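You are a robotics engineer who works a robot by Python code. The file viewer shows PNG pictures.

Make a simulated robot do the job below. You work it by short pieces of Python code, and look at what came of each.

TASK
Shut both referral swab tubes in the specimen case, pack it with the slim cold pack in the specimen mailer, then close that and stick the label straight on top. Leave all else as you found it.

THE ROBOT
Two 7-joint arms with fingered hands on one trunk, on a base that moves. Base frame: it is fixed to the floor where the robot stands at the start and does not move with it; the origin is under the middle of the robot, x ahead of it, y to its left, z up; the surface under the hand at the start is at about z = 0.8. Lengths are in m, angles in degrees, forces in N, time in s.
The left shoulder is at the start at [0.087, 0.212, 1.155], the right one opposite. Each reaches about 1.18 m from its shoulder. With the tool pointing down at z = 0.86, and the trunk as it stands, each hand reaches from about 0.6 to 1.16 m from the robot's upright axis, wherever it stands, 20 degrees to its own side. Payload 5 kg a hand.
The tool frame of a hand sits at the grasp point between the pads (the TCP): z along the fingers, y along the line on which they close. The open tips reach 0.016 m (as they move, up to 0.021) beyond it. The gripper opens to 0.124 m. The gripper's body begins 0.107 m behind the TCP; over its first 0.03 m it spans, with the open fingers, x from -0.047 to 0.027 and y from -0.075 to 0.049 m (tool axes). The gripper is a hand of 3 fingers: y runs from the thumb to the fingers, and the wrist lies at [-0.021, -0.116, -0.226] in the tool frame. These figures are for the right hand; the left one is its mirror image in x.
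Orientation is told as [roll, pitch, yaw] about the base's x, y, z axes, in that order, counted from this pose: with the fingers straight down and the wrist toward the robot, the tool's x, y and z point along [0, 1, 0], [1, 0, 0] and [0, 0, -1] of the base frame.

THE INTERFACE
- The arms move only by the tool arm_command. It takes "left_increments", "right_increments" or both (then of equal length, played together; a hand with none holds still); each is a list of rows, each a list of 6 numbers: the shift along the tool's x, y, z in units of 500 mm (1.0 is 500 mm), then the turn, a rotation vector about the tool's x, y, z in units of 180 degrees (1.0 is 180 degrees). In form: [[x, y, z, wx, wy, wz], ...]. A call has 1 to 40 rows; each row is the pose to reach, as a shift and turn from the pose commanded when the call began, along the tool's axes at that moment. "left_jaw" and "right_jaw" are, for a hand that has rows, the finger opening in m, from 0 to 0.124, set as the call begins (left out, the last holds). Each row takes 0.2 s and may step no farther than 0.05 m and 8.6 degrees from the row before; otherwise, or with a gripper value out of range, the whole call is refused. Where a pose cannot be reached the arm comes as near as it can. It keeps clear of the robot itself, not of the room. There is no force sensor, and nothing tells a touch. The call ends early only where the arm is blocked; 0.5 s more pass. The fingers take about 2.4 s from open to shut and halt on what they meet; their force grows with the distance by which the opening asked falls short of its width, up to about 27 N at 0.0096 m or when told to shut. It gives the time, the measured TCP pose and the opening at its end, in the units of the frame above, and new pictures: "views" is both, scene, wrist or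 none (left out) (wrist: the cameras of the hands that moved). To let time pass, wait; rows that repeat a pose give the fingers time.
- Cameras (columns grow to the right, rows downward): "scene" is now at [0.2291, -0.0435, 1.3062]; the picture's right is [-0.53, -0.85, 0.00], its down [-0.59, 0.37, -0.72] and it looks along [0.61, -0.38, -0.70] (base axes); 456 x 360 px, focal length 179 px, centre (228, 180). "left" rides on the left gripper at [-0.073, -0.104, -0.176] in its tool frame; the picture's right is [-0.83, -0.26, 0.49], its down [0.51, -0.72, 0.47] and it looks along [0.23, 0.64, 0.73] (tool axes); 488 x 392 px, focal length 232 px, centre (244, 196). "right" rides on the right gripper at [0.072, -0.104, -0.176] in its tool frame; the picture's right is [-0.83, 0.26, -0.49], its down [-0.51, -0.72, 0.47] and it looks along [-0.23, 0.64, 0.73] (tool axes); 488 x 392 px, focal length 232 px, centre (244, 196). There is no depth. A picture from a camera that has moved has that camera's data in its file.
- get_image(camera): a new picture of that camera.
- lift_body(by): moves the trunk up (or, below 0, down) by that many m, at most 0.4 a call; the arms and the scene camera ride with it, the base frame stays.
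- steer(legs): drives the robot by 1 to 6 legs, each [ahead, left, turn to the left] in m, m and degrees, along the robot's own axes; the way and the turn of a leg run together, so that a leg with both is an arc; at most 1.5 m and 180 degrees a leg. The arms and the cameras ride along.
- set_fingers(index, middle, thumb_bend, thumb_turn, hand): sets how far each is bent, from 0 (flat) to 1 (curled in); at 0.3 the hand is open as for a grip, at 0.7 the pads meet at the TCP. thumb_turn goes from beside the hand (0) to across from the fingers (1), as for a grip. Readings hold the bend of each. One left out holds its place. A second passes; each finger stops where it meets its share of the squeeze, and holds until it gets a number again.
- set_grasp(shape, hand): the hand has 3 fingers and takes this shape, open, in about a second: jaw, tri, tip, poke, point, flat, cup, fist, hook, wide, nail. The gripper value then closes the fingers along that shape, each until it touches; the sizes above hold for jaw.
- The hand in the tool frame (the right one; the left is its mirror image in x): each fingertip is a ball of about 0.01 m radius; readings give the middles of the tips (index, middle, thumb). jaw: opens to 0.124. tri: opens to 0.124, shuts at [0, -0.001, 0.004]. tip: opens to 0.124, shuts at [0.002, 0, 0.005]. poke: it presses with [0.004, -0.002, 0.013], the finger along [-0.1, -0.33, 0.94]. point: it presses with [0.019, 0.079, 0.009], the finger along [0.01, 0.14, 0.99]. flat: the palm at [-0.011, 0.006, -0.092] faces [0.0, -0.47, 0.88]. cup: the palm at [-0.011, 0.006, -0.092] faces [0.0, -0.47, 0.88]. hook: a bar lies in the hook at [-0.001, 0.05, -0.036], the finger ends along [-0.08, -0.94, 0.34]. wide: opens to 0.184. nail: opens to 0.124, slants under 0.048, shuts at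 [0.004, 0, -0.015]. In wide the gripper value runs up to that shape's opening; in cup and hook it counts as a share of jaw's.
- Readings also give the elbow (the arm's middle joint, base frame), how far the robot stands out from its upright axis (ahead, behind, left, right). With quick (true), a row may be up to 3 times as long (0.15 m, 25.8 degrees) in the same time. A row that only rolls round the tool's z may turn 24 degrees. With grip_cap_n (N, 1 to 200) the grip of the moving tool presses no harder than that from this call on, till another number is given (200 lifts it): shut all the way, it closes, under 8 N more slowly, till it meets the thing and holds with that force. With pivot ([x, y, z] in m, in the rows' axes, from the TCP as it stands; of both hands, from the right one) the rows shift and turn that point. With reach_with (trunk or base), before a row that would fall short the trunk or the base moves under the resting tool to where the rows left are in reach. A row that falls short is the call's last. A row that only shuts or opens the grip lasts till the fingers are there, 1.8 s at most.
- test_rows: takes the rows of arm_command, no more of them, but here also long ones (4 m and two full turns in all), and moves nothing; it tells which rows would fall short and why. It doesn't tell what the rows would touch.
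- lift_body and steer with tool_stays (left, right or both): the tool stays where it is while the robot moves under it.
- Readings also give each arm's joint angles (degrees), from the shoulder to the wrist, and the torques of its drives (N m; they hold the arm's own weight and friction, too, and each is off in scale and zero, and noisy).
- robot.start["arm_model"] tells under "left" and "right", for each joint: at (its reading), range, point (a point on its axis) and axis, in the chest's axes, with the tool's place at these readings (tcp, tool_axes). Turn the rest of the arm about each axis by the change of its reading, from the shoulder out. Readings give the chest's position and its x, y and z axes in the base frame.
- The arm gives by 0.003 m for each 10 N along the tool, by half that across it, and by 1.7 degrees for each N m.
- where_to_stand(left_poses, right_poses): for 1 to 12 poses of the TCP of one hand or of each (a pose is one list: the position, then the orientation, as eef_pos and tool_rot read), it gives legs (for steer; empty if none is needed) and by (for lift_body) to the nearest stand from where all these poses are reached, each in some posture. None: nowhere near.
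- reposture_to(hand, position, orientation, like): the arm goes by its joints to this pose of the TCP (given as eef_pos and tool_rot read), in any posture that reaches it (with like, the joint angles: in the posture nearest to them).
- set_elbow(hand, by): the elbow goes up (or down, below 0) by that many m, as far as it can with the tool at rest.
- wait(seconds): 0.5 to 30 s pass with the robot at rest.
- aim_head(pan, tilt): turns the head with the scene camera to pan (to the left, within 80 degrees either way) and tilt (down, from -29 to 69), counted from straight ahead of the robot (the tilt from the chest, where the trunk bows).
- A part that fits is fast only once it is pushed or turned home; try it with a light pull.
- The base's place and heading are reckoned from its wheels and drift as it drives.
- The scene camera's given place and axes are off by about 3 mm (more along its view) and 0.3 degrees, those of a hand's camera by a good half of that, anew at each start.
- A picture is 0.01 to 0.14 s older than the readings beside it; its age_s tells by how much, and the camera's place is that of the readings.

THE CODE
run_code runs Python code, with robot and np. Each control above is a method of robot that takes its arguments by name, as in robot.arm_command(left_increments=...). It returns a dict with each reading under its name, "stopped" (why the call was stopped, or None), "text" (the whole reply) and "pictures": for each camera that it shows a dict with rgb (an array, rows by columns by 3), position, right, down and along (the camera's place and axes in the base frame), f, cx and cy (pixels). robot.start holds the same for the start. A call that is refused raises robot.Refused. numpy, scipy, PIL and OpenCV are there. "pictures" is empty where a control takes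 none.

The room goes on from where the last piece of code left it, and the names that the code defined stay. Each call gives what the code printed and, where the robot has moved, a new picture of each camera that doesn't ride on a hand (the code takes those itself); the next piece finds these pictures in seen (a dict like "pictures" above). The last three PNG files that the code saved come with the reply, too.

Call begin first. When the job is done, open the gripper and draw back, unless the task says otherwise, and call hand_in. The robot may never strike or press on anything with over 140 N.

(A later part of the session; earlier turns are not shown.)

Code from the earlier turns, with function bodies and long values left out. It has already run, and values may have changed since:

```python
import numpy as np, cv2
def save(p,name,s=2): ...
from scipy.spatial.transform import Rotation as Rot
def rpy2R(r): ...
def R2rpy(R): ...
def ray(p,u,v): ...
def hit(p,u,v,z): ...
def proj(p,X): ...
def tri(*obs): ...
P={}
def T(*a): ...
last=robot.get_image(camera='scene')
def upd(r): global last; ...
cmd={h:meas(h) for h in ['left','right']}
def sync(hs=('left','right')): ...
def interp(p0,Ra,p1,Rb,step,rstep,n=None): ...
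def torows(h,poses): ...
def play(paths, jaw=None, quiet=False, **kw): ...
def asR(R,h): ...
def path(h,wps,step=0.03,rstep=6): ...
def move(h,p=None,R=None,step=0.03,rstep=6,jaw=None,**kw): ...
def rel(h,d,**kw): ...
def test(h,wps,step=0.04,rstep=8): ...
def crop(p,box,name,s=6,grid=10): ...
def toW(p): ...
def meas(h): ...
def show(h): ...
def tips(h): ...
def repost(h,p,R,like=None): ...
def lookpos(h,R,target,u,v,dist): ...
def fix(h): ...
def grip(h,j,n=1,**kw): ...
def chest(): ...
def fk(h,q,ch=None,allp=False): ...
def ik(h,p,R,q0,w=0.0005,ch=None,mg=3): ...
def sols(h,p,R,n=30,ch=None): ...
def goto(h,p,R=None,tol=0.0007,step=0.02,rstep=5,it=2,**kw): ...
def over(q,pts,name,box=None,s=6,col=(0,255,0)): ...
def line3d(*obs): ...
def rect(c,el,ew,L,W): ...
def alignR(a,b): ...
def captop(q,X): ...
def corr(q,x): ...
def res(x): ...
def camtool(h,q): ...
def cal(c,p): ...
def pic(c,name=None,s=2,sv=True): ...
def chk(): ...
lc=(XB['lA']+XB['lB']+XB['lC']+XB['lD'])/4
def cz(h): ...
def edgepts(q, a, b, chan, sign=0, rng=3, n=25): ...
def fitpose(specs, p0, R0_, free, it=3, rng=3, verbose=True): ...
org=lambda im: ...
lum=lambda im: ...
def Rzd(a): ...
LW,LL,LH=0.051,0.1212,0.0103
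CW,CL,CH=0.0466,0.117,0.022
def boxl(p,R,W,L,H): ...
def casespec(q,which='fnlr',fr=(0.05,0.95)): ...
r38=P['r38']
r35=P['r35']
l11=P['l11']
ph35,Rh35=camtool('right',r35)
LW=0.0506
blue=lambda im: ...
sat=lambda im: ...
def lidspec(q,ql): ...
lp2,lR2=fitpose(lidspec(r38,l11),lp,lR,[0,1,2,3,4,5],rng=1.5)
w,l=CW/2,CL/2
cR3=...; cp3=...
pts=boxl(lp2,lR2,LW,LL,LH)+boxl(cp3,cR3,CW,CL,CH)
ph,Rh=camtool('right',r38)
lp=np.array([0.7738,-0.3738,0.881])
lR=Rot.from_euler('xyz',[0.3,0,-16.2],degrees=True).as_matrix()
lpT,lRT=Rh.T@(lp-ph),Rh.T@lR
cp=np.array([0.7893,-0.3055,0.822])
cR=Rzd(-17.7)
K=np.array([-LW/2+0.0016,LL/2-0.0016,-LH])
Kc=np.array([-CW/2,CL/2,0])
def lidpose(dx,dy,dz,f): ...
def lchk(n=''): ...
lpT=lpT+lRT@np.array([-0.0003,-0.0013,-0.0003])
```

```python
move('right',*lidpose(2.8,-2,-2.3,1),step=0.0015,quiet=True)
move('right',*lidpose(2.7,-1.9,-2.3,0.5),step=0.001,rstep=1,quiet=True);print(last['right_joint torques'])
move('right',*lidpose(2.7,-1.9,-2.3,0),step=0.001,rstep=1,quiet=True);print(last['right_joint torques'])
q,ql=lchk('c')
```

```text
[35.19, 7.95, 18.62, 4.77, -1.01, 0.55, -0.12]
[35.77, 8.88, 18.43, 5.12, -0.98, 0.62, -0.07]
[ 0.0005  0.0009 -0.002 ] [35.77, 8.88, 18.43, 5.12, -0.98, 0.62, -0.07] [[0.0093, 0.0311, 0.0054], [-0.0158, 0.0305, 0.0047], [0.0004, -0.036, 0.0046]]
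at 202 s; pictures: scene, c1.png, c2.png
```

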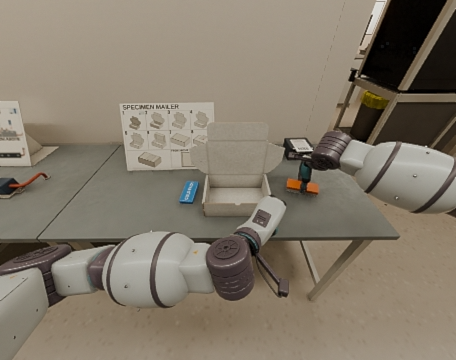

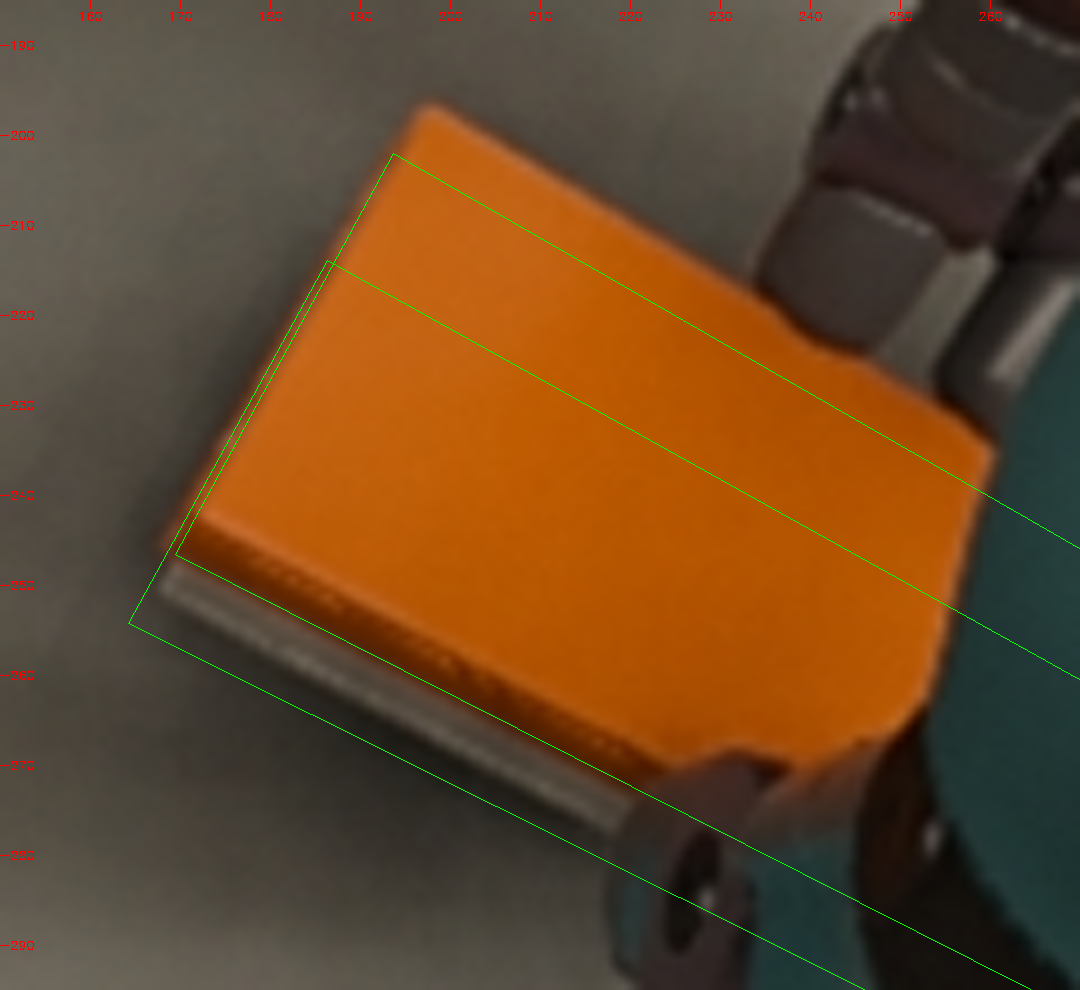

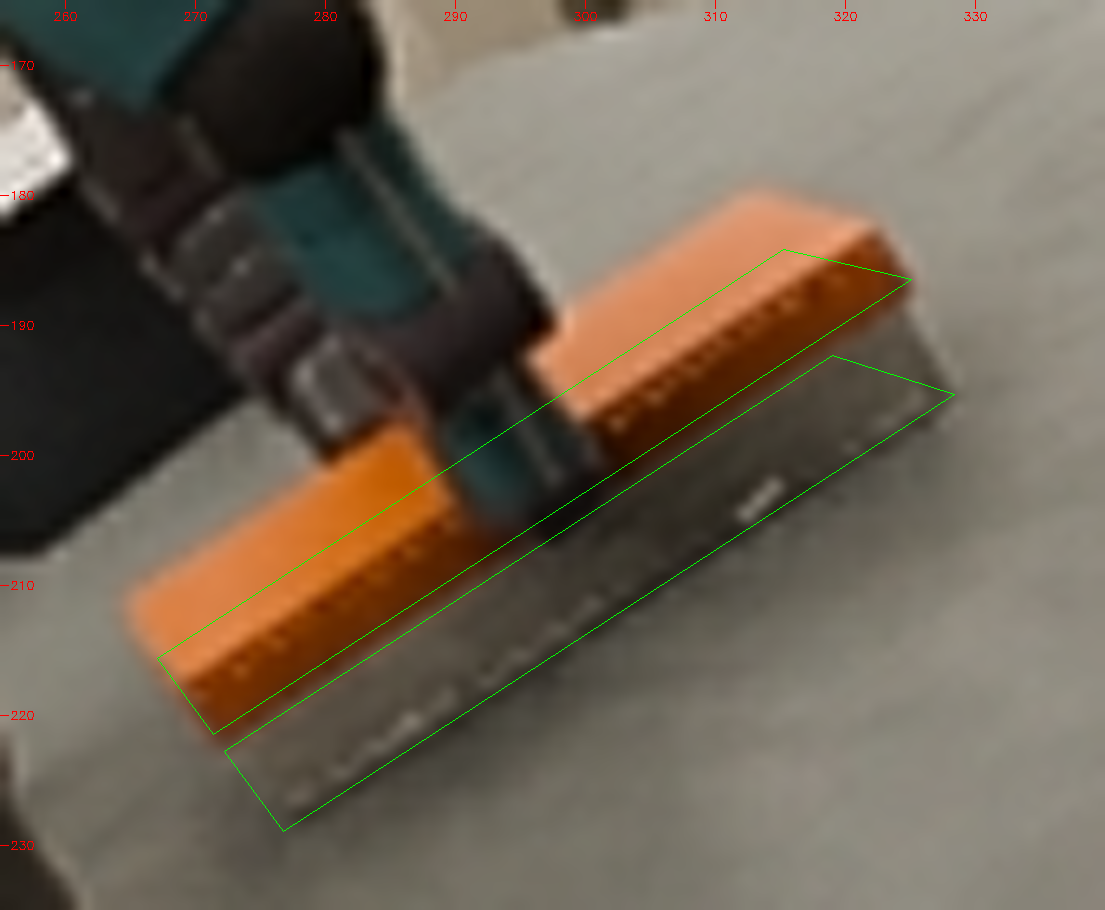

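```python
for dz in [-4,-5.5,-7,-8.5]:
    move('right',*lidpose(2.5,-1.7,dz,0),step=0.002,quiet=True);print(dz,cz('right'),last['right_joint torques'],last['right_opening'])
    if last['right_joint torques'][0]<32.5: break
q,ql=lchk('d')
```

```text
-4 [ 0.0003  0.0004 -0.0001] [35.07, 8.63, 18.44, 5.13, -1.11, 0.75, -0.07] 0.0448
-5.5 [-0.0008  0.0005  0.0001] [35.33, 9.02, 18.54, 5.2, -0.99, 0.7, -0.08] 0.0448
-7 [-0.0014  0.0006 -0.0005] [33.69, 9.36, 17.48, 4.46, -0.79, 0.49, -0.21] 0.0441
-8.5 [-0.0007 -0.0004  0.0021] [33.62, 9.01, 16.94, 4.21, -0.82, 0.51, -0.16] 0.0445
[-0.0007 -0.0004  0.0021] [33.62, 9.01, 16.94, 4.21, -0.82, 0.51, -0.16] [[0.0093, 0.0311, 0.0054], [-0.0152, 0.0306, 0.0043], [0.0004, -0.036, 0.0046]]
at 204 s; pictures: scene, c1.png, c2.png
```

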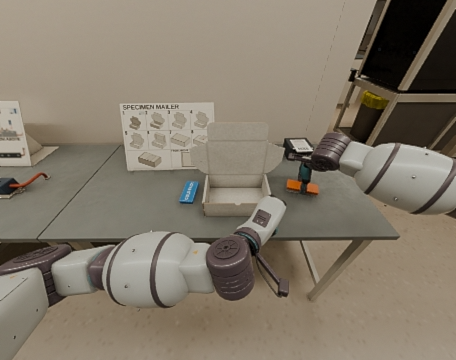

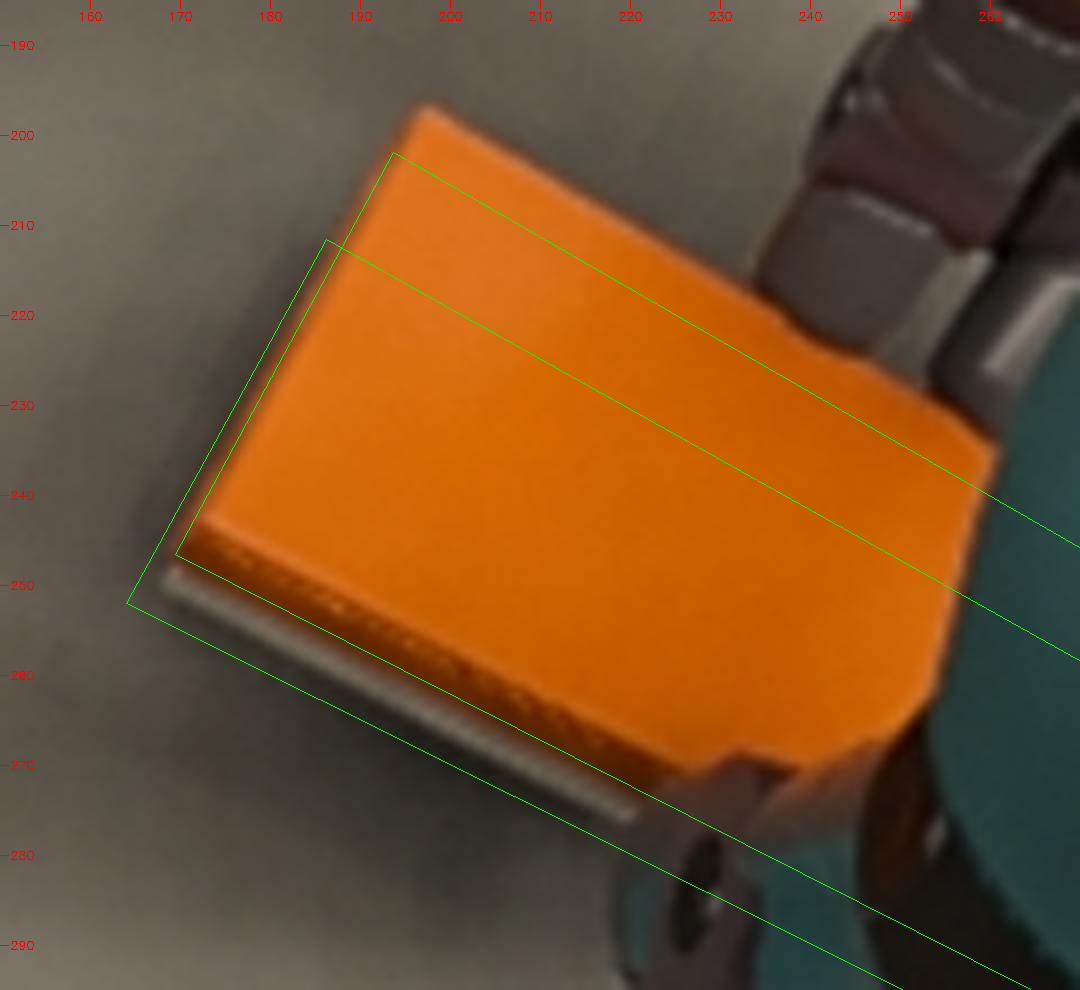

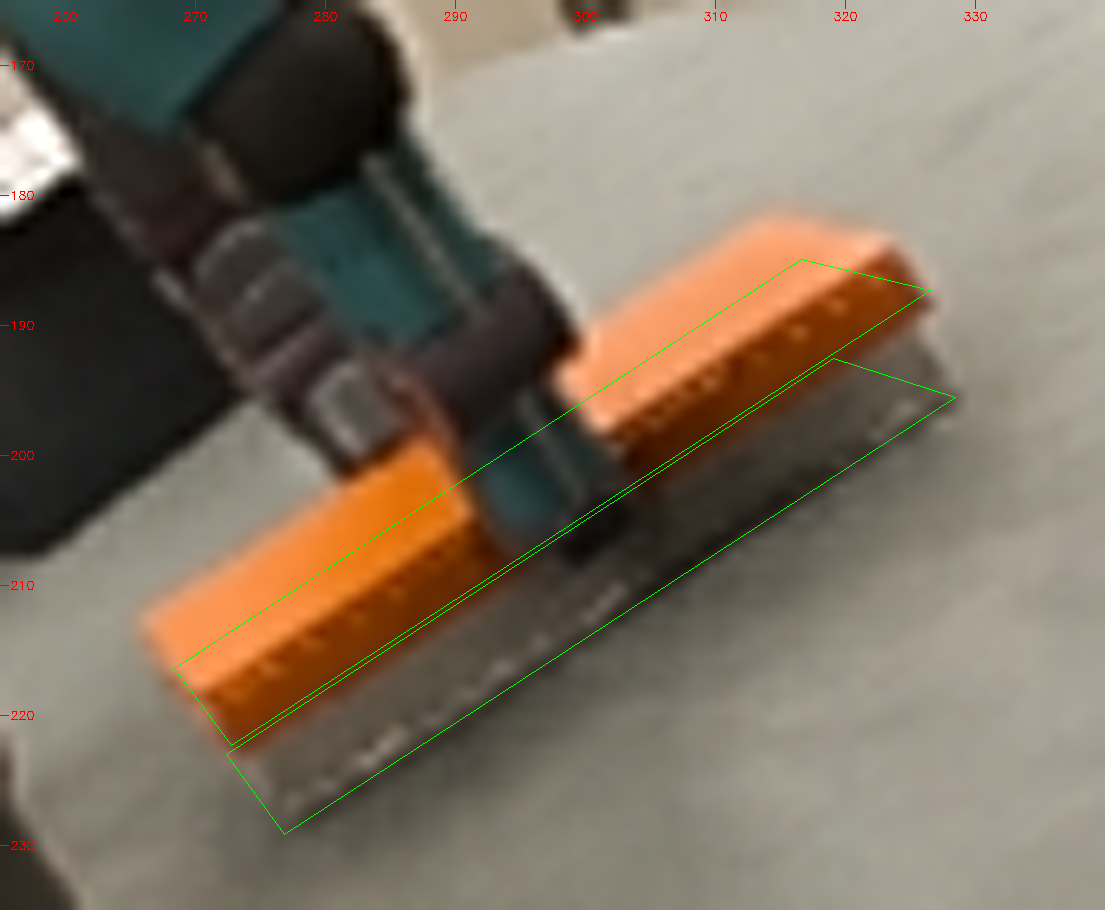

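```python
grip('right',0.066,2)
rel('right',[0,0,0.03],step=0.01,quiet=True);fix('right')
pic('left','l12',sv=False)
grip('right',0.0,2,grip_cap_n=10)
cp1=cp+cR@[0.0025,-0.0017,0]
Rp=rpy2R([0,0,-17.7])
move('right',[cp1[0],cp1[1],0.846],Rp,step=0.006,quiet=True);t0=np.array(last['right_joint torques']);print(t0)
for z in [0.842,0.840,0.838,0.836,0.834,0.832,0.830]:
    r=move('right',[cp1[0],cp1[1],z],Rp,step=0.002,quiet=True);t=np.array(last['right_joint torques']);print(z,cz('right')[2]+z,np.round(t-t0,1),np.array(last['right_fingertips'])[:,2])
    if r['stopped'] or t[0]-t0[0]<-18: break
ql=pic('left','l13',sv=False)
crop(P['l12'],(255,165,340,235),'c1.png',13);crop(ql,(255,165,340,235),'c2.png',13)
```

```text
right open 0.0656 jaw [0.49, 0.49, 0.49, 1.0] [[0.0092, 0.0434, 0.0053], [-0.0144, 0.042, 0.0048], [-0.0003, -0.0436, 0.0036]]
right open 0.0 jaw [0.7, 0.71, 0.7, 1.0] [[0.0079, 0.0054, 0.0055], [-0.0147, 0.0036, 0.0035], [-0.0011, -0.0062, 0.0023]]
[35.24  9.59 18.72  5.2  -1.06  0.74 -0.05]
0.842 0.842813687764368 [-2.4 -1.4 -1.5  0.1  0.3 -0.1 -0. ] [0.0049 0.0035 0.0035]
0.84 0.8427838017619775 [-6.  -1.2 -4.1 -0.2  1.  -0.6 -0.2] [0.0049 0.0035 0.0035]
0.838 0.8427524526206611 [-7.1 -1.9 -4.9 -1.4  0.9 -0.4 -0.2] [0.0054 0.0035 0.0035]
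0.836 0.842649119160785 [-10.4  -2.6  -7.7  -2.    1.3  -0.6  -0.2] [0.0054 0.0035 0.0025]
0.834 0.8420439957394383 [-12.6  -3.   -9.4  -2.3   1.6  -0.7  -0.3] [0.0054 0.0035 0.0025]
0.832 0.8432823081192562 [-14.1  -2.3 -10.5  -1.2   2.2  -1.1  -0.4] [0.0054 0.0035 0.0025]
0.83 0.8432845505572019 [-16.2  -3.2 -12.   -2.6   2.2  -0.9  -0.4] [0.0054 0.0035 0.0025]
at 215 s; pictures: scene, c1.png, c2.png
```

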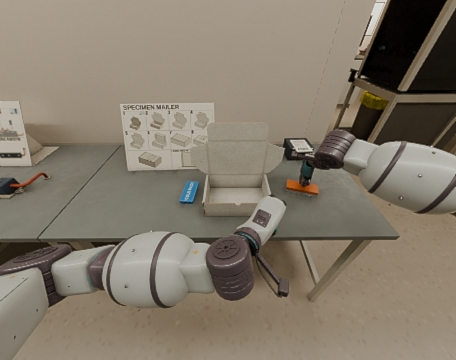

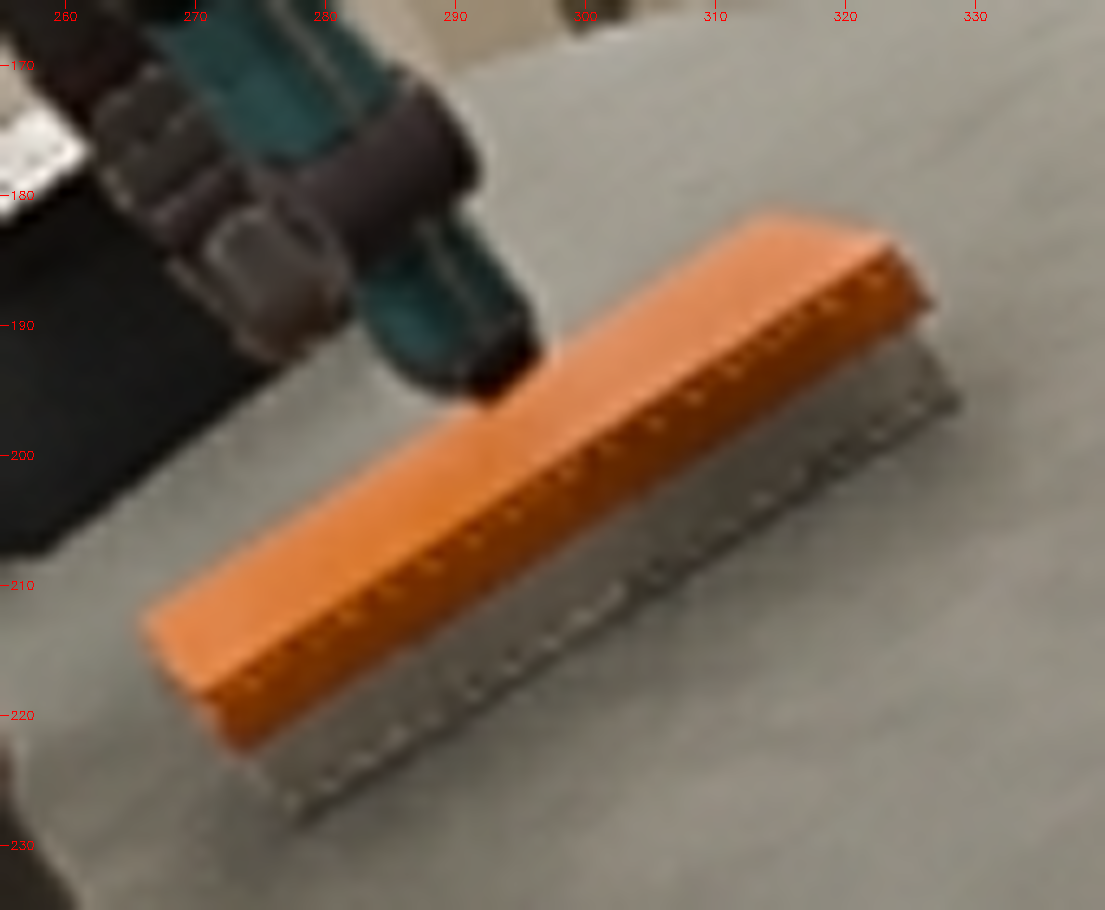

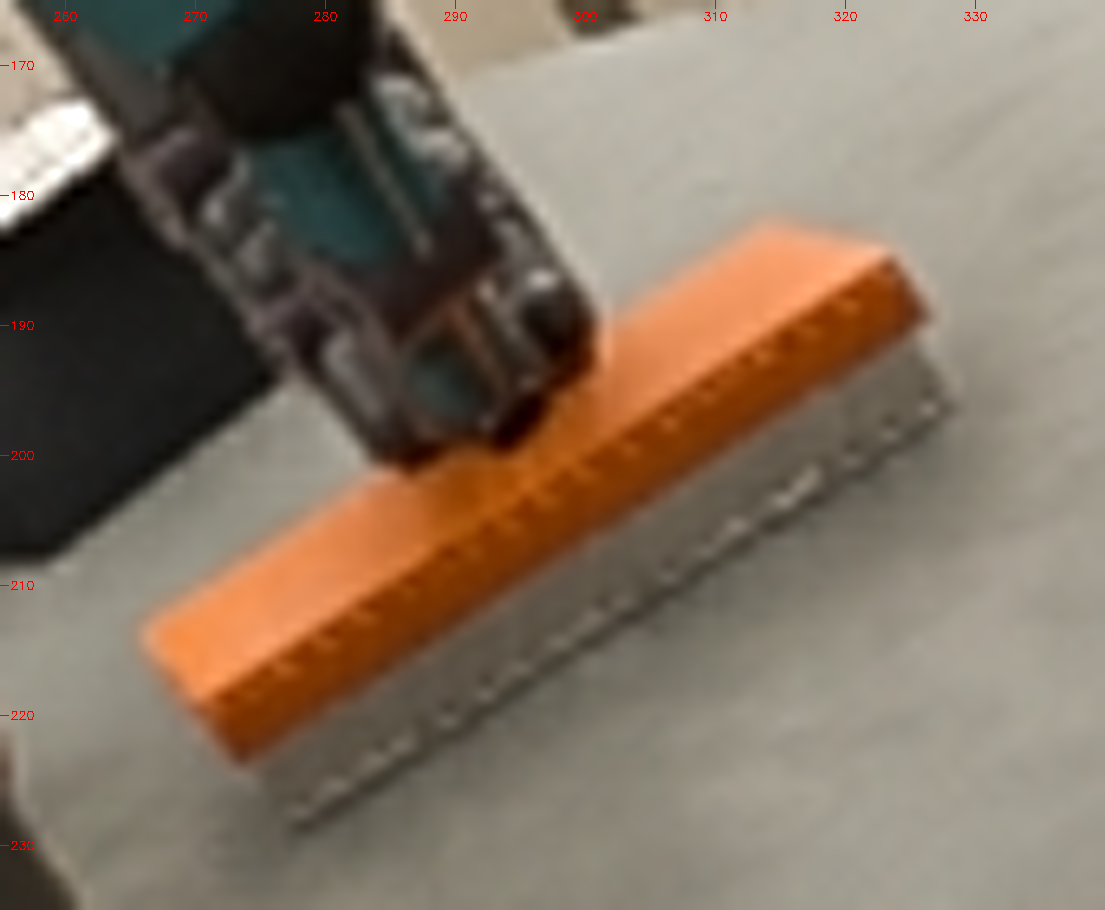

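```python
for z in [0.827,0.824,0.821,0.818]:
    r=move('right',[cp1[0],cp1[1],z],Rp,step=0.002,quiet=True);t=np.array(last['right_joint torques']);print(z,cz('right')+cmd['right'][0],np.round(t-t0,1),np.array(last['right_fingertips'])[:,2])
    if r['stopped'] or t[0]-t0[0]<-28: break
ql=pic('left','l14',sv=False)
move('right',[cp1[0],cp1[1],0.86],Rp,step=0.008)
ql2=pic('left','l15',sv=False)
crop(ql,(255,165,340,235),'c1.png',13);crop(ql2,(255,165,340,235),'c2.png',13)
```

```text
0.827 [ 0.7927 -0.3091  0.8426] [-20.6  -3.9 -15.6  -3.    2.5  -1.3  -0.4] [0.0054 0.0035 0.0025]
0.824 [ 0.7927 -0.3091  0.8426] [-22.5  -2.3 -17.1  -4.4   2.7  -1.6  -0.6] [0.0054 0.0035 0.0025]
0.821 [ 0.7928 -0.3074  0.8438] [-25.9  -3.  -19.8  -4.9   3.2  -1.8  -0.7] [0.0054 0.0035 0.0025]
0.818 [ 0.7927 -0.3073  0.8438] [-29.2  -5.5 -22.1  -4.5   3.7  -1.6  -0.6] [0.0054 0.0035 0.0025]
right pos [ 0.7909 -0.3105  0.8594] rot [  0.2  -0.1 -17.8] open 0.0 err [-0.3 -2.6 -0.6] J [100.6, 58.1, -72.3, 108.0, 44.9, -77.8, 68.8] elb [ 0.35 -0.6   1.07]
at 219 s; pictures: scene, c1.png, c2.png
```

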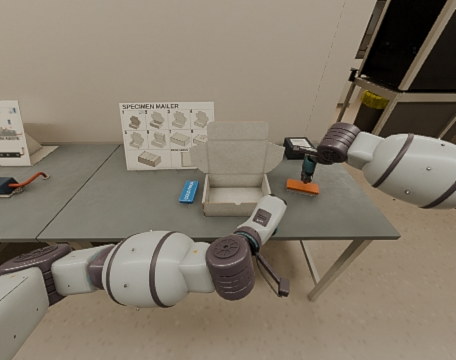

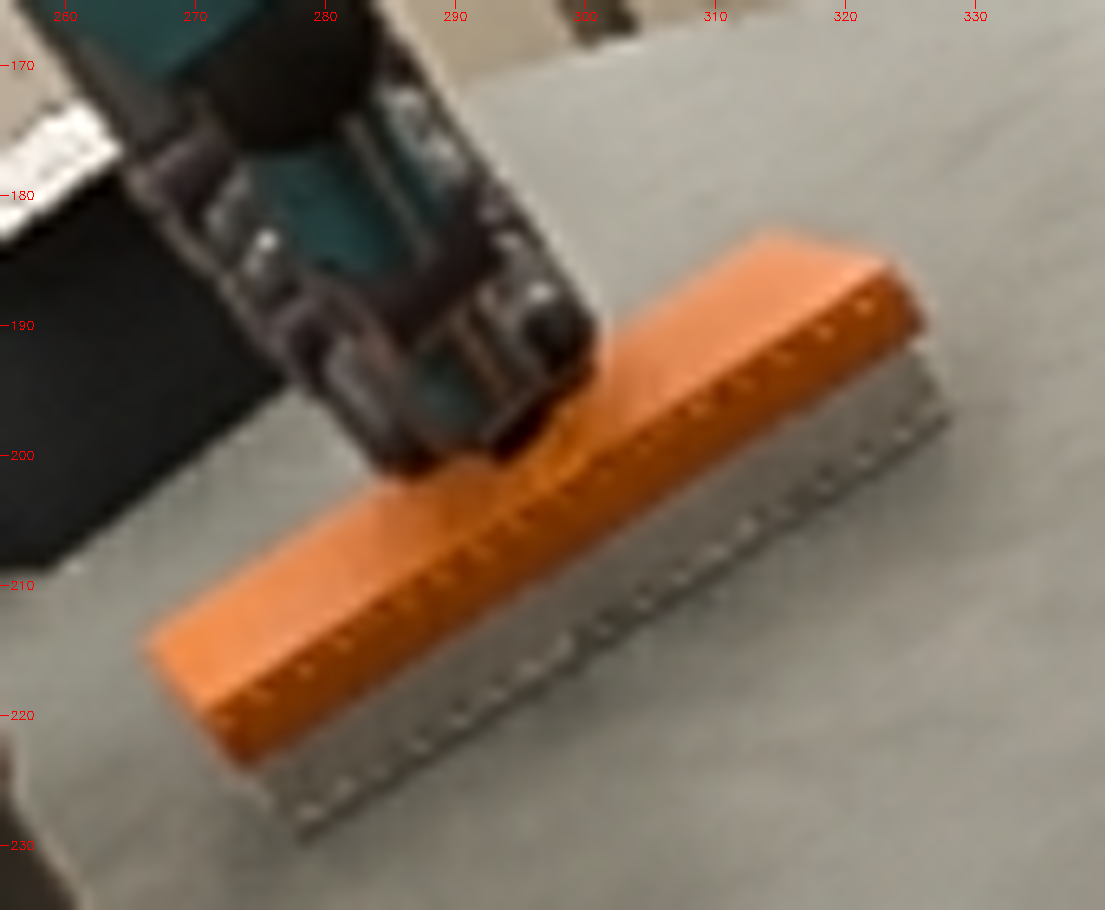

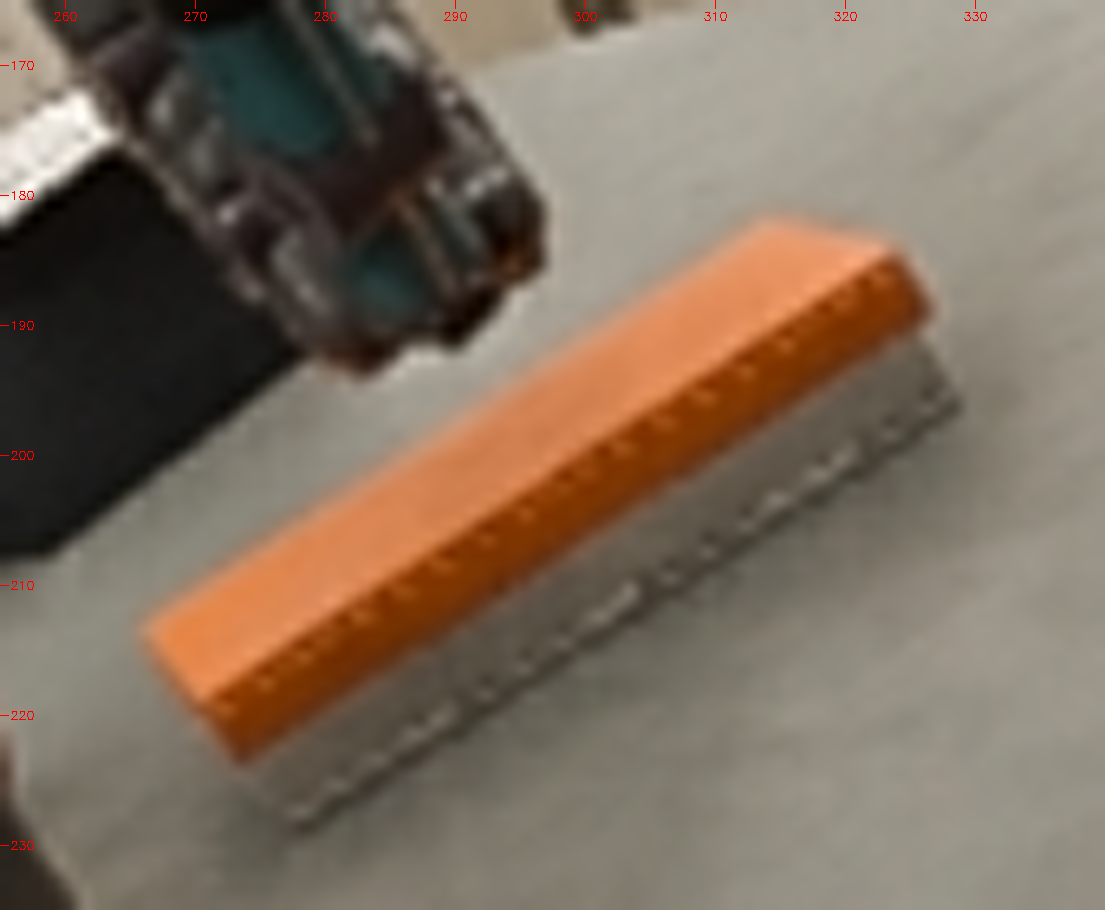

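```python
fix('right');grip('right',0.068,2)
goto('right',cp1*[1,1,0]+cR@[0.001,0.002,0]+[0,0,0.845],Rp,step=0.008)
move('right',cp1*[1,1,0]+cR@[0.001,0.002,0]+[0,0,0.8235],Rp,step=0.006)
grip('right',0.0,4,grip_cap_n=14)
rel('right',[0,0,0.014],step=0.003)
upd(robot.wait(seconds=1))
ql=pic('left','l16',sv=False);q=pic('right','r39',sv=False)
crop(ql,(255,165,340,235),'c1.png',13);crop(q,(150,170,320,320),'c2.png',6)
```

```text
right open 0.0649 jaw [0.48, 0.48, 0.49, 1.0] [[0.0088, 0.0442, 0.0044], [-0.0152, 0.043, 0.0049], [0.0, -0.0452, 0.0043]]
right pos [ 0.7922 -0.3086  0.8433] rot [  0.1   0.4 -17.8] open 0.0649 err [-0.5 -2.3 -1.7] J [99.5, 57.4, -72.5, 107.1, 44.2, -77.1, 68.9] elb [ 0.36 -0.59  1.07]
right pos [ 0.7929 -0.3076  0.8225] rot [  0.1   0.4 -17.8] open 0.0649 err [ 0.1 -1.4 -1. ] J [97.7, 57.1, -72.8, 106.5, 42.6, -75.8, 69.5] elb [ 0.35 -0.59  1.05]
right open 0.0438 jaw [0.56, 0.56, 0.55, 1.0] [[0.0088, 0.0316, 0.0044], [-0.0151, 0.0308, 0.0045], [0.0005, -0.0351, 0.0034]]
right pos [ 0.7929 -0.3067  0.8383] rot [  0.    0.3 -17.8] open 0.0437 err [ 0.2 -0.4  0.8] J [98.5, 57.2, -72.0, 106.9, 43.5, -76.9, 68.9] elb [ 0.35 -0.6   1.06]
at 228 s; pictures: scene, c1.png, c2.png
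```

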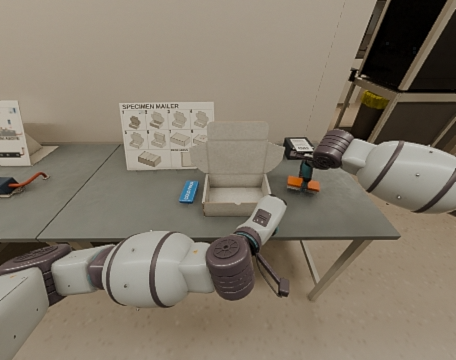

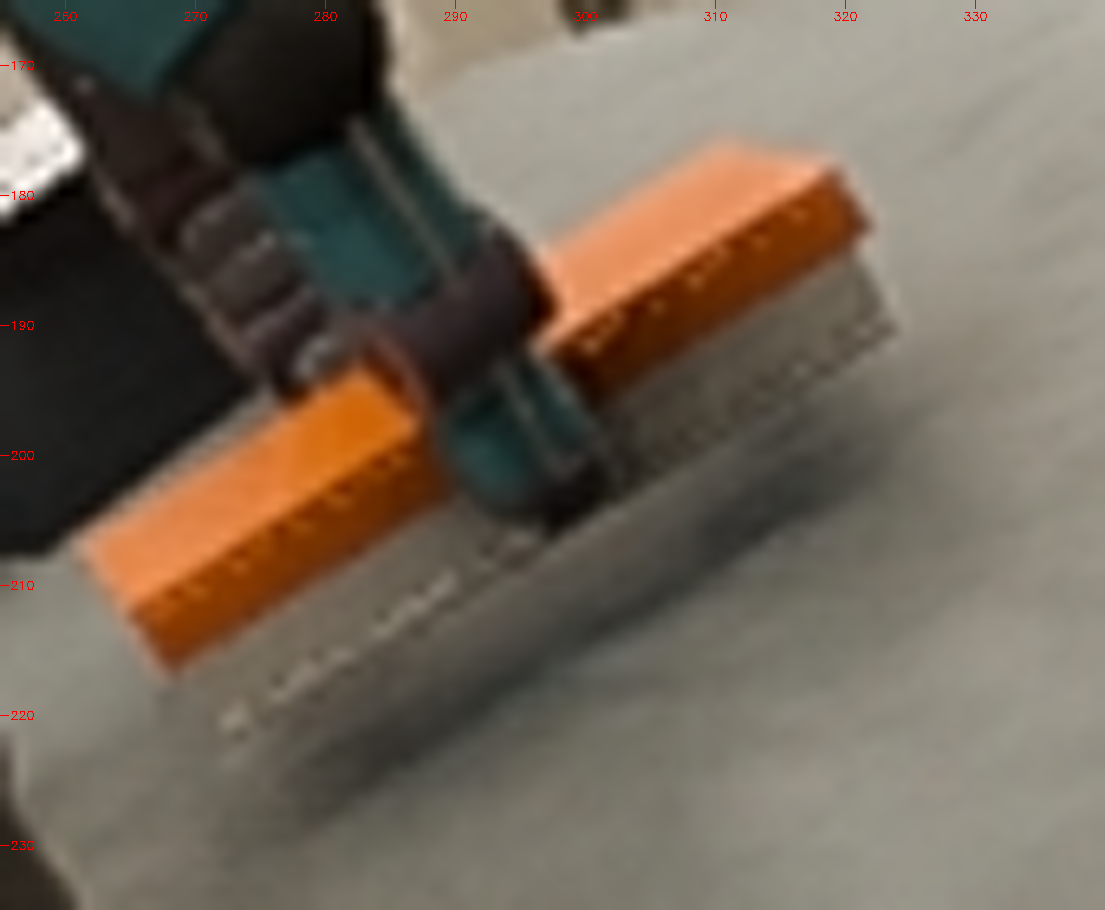

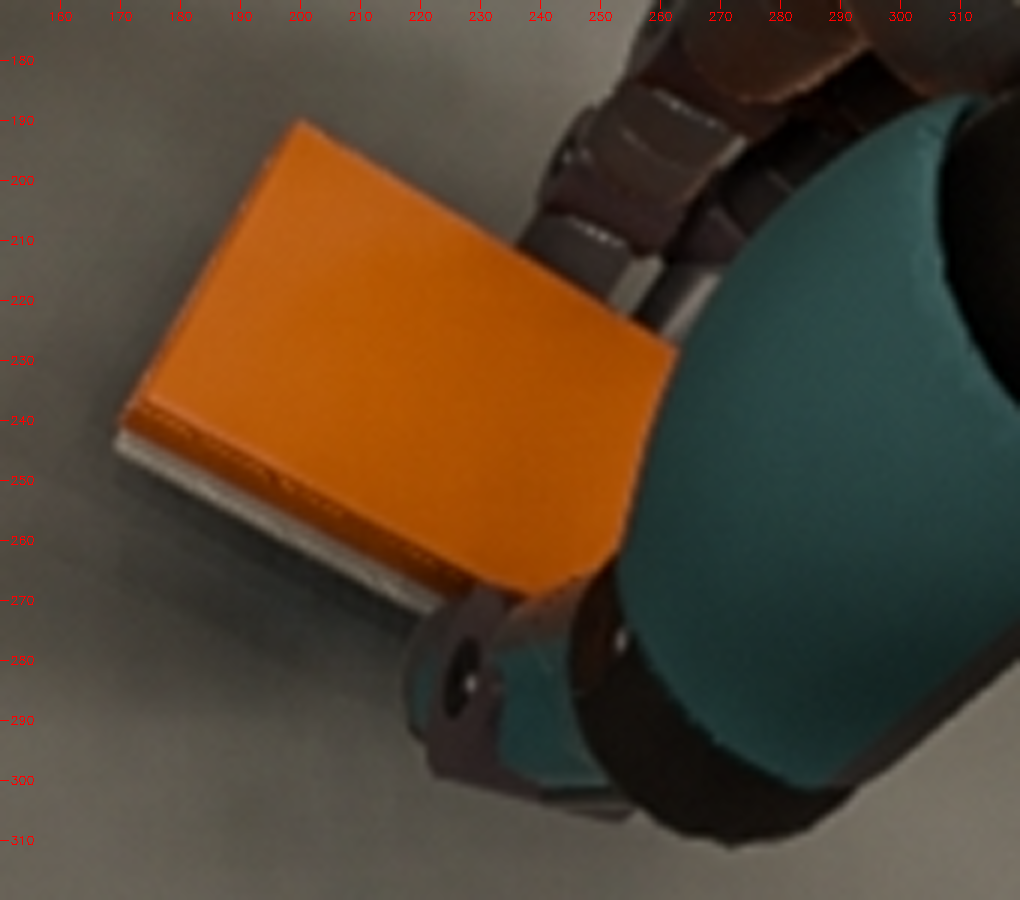

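```python
fix('left')
move('left',[0.60,-0.10,0.97],[0,-25,-15],step=0.02)
move('left',[0.66,0.08,1.0],[0,-10,0],step=0.03);pic('left','l17',3)
move('left',[0.74,0.22,0.98],[0,5,-10],step=0.03);pic('left','l18',3)
fix('right');move('right',[0.72,-0.28,0.93],[0,-5,0],step=0.012,rstep=3);pic('right','r40',3)
```

```text
left pos [ 0.5999 -0.0976  0.9694] rot [ -0.3 -24.9 -14.8] open 0.0 err [-0.1  2.4 -0.6] J [89.7, 23.2, -67.2, 137.0, 10.4, -101.4, 66.0] elb [0.48 0.37 0.94]
left pos [0.6565 0.0833 0.9989] rot [-0.3 -9.9  0. ] open 0.0 err [-3.5  3.3 -1.1] J [90.7, 37.7, -49.7, 133.0, 34.7, -106.6, 63.8] elb [0.44 0.48 0.98]
left pos [0.7374 0.2231 0.9767] rot [ -0.5   5.1 -10.1] open 0.0 err [-2.6  3.1 -3.3] J [89.5, 48.3, -41.4, 113.2, 57.3, -93.4, 36.9] elb [0.38 0.55 1.01]
right pos [ 0.7178 -0.283   0.9305] rot [-0.4 -5.4  0.2] open 0.0446 err [-2.2 -3.   0.5] J [102.5, 66.9, -69.8, 122.6, 49.5, -71.6, 57.9] elb [ 0.3  -0.64  1.1 ]
at 236 s; pictures: scene, l17.png, l18.png, r40.png
```

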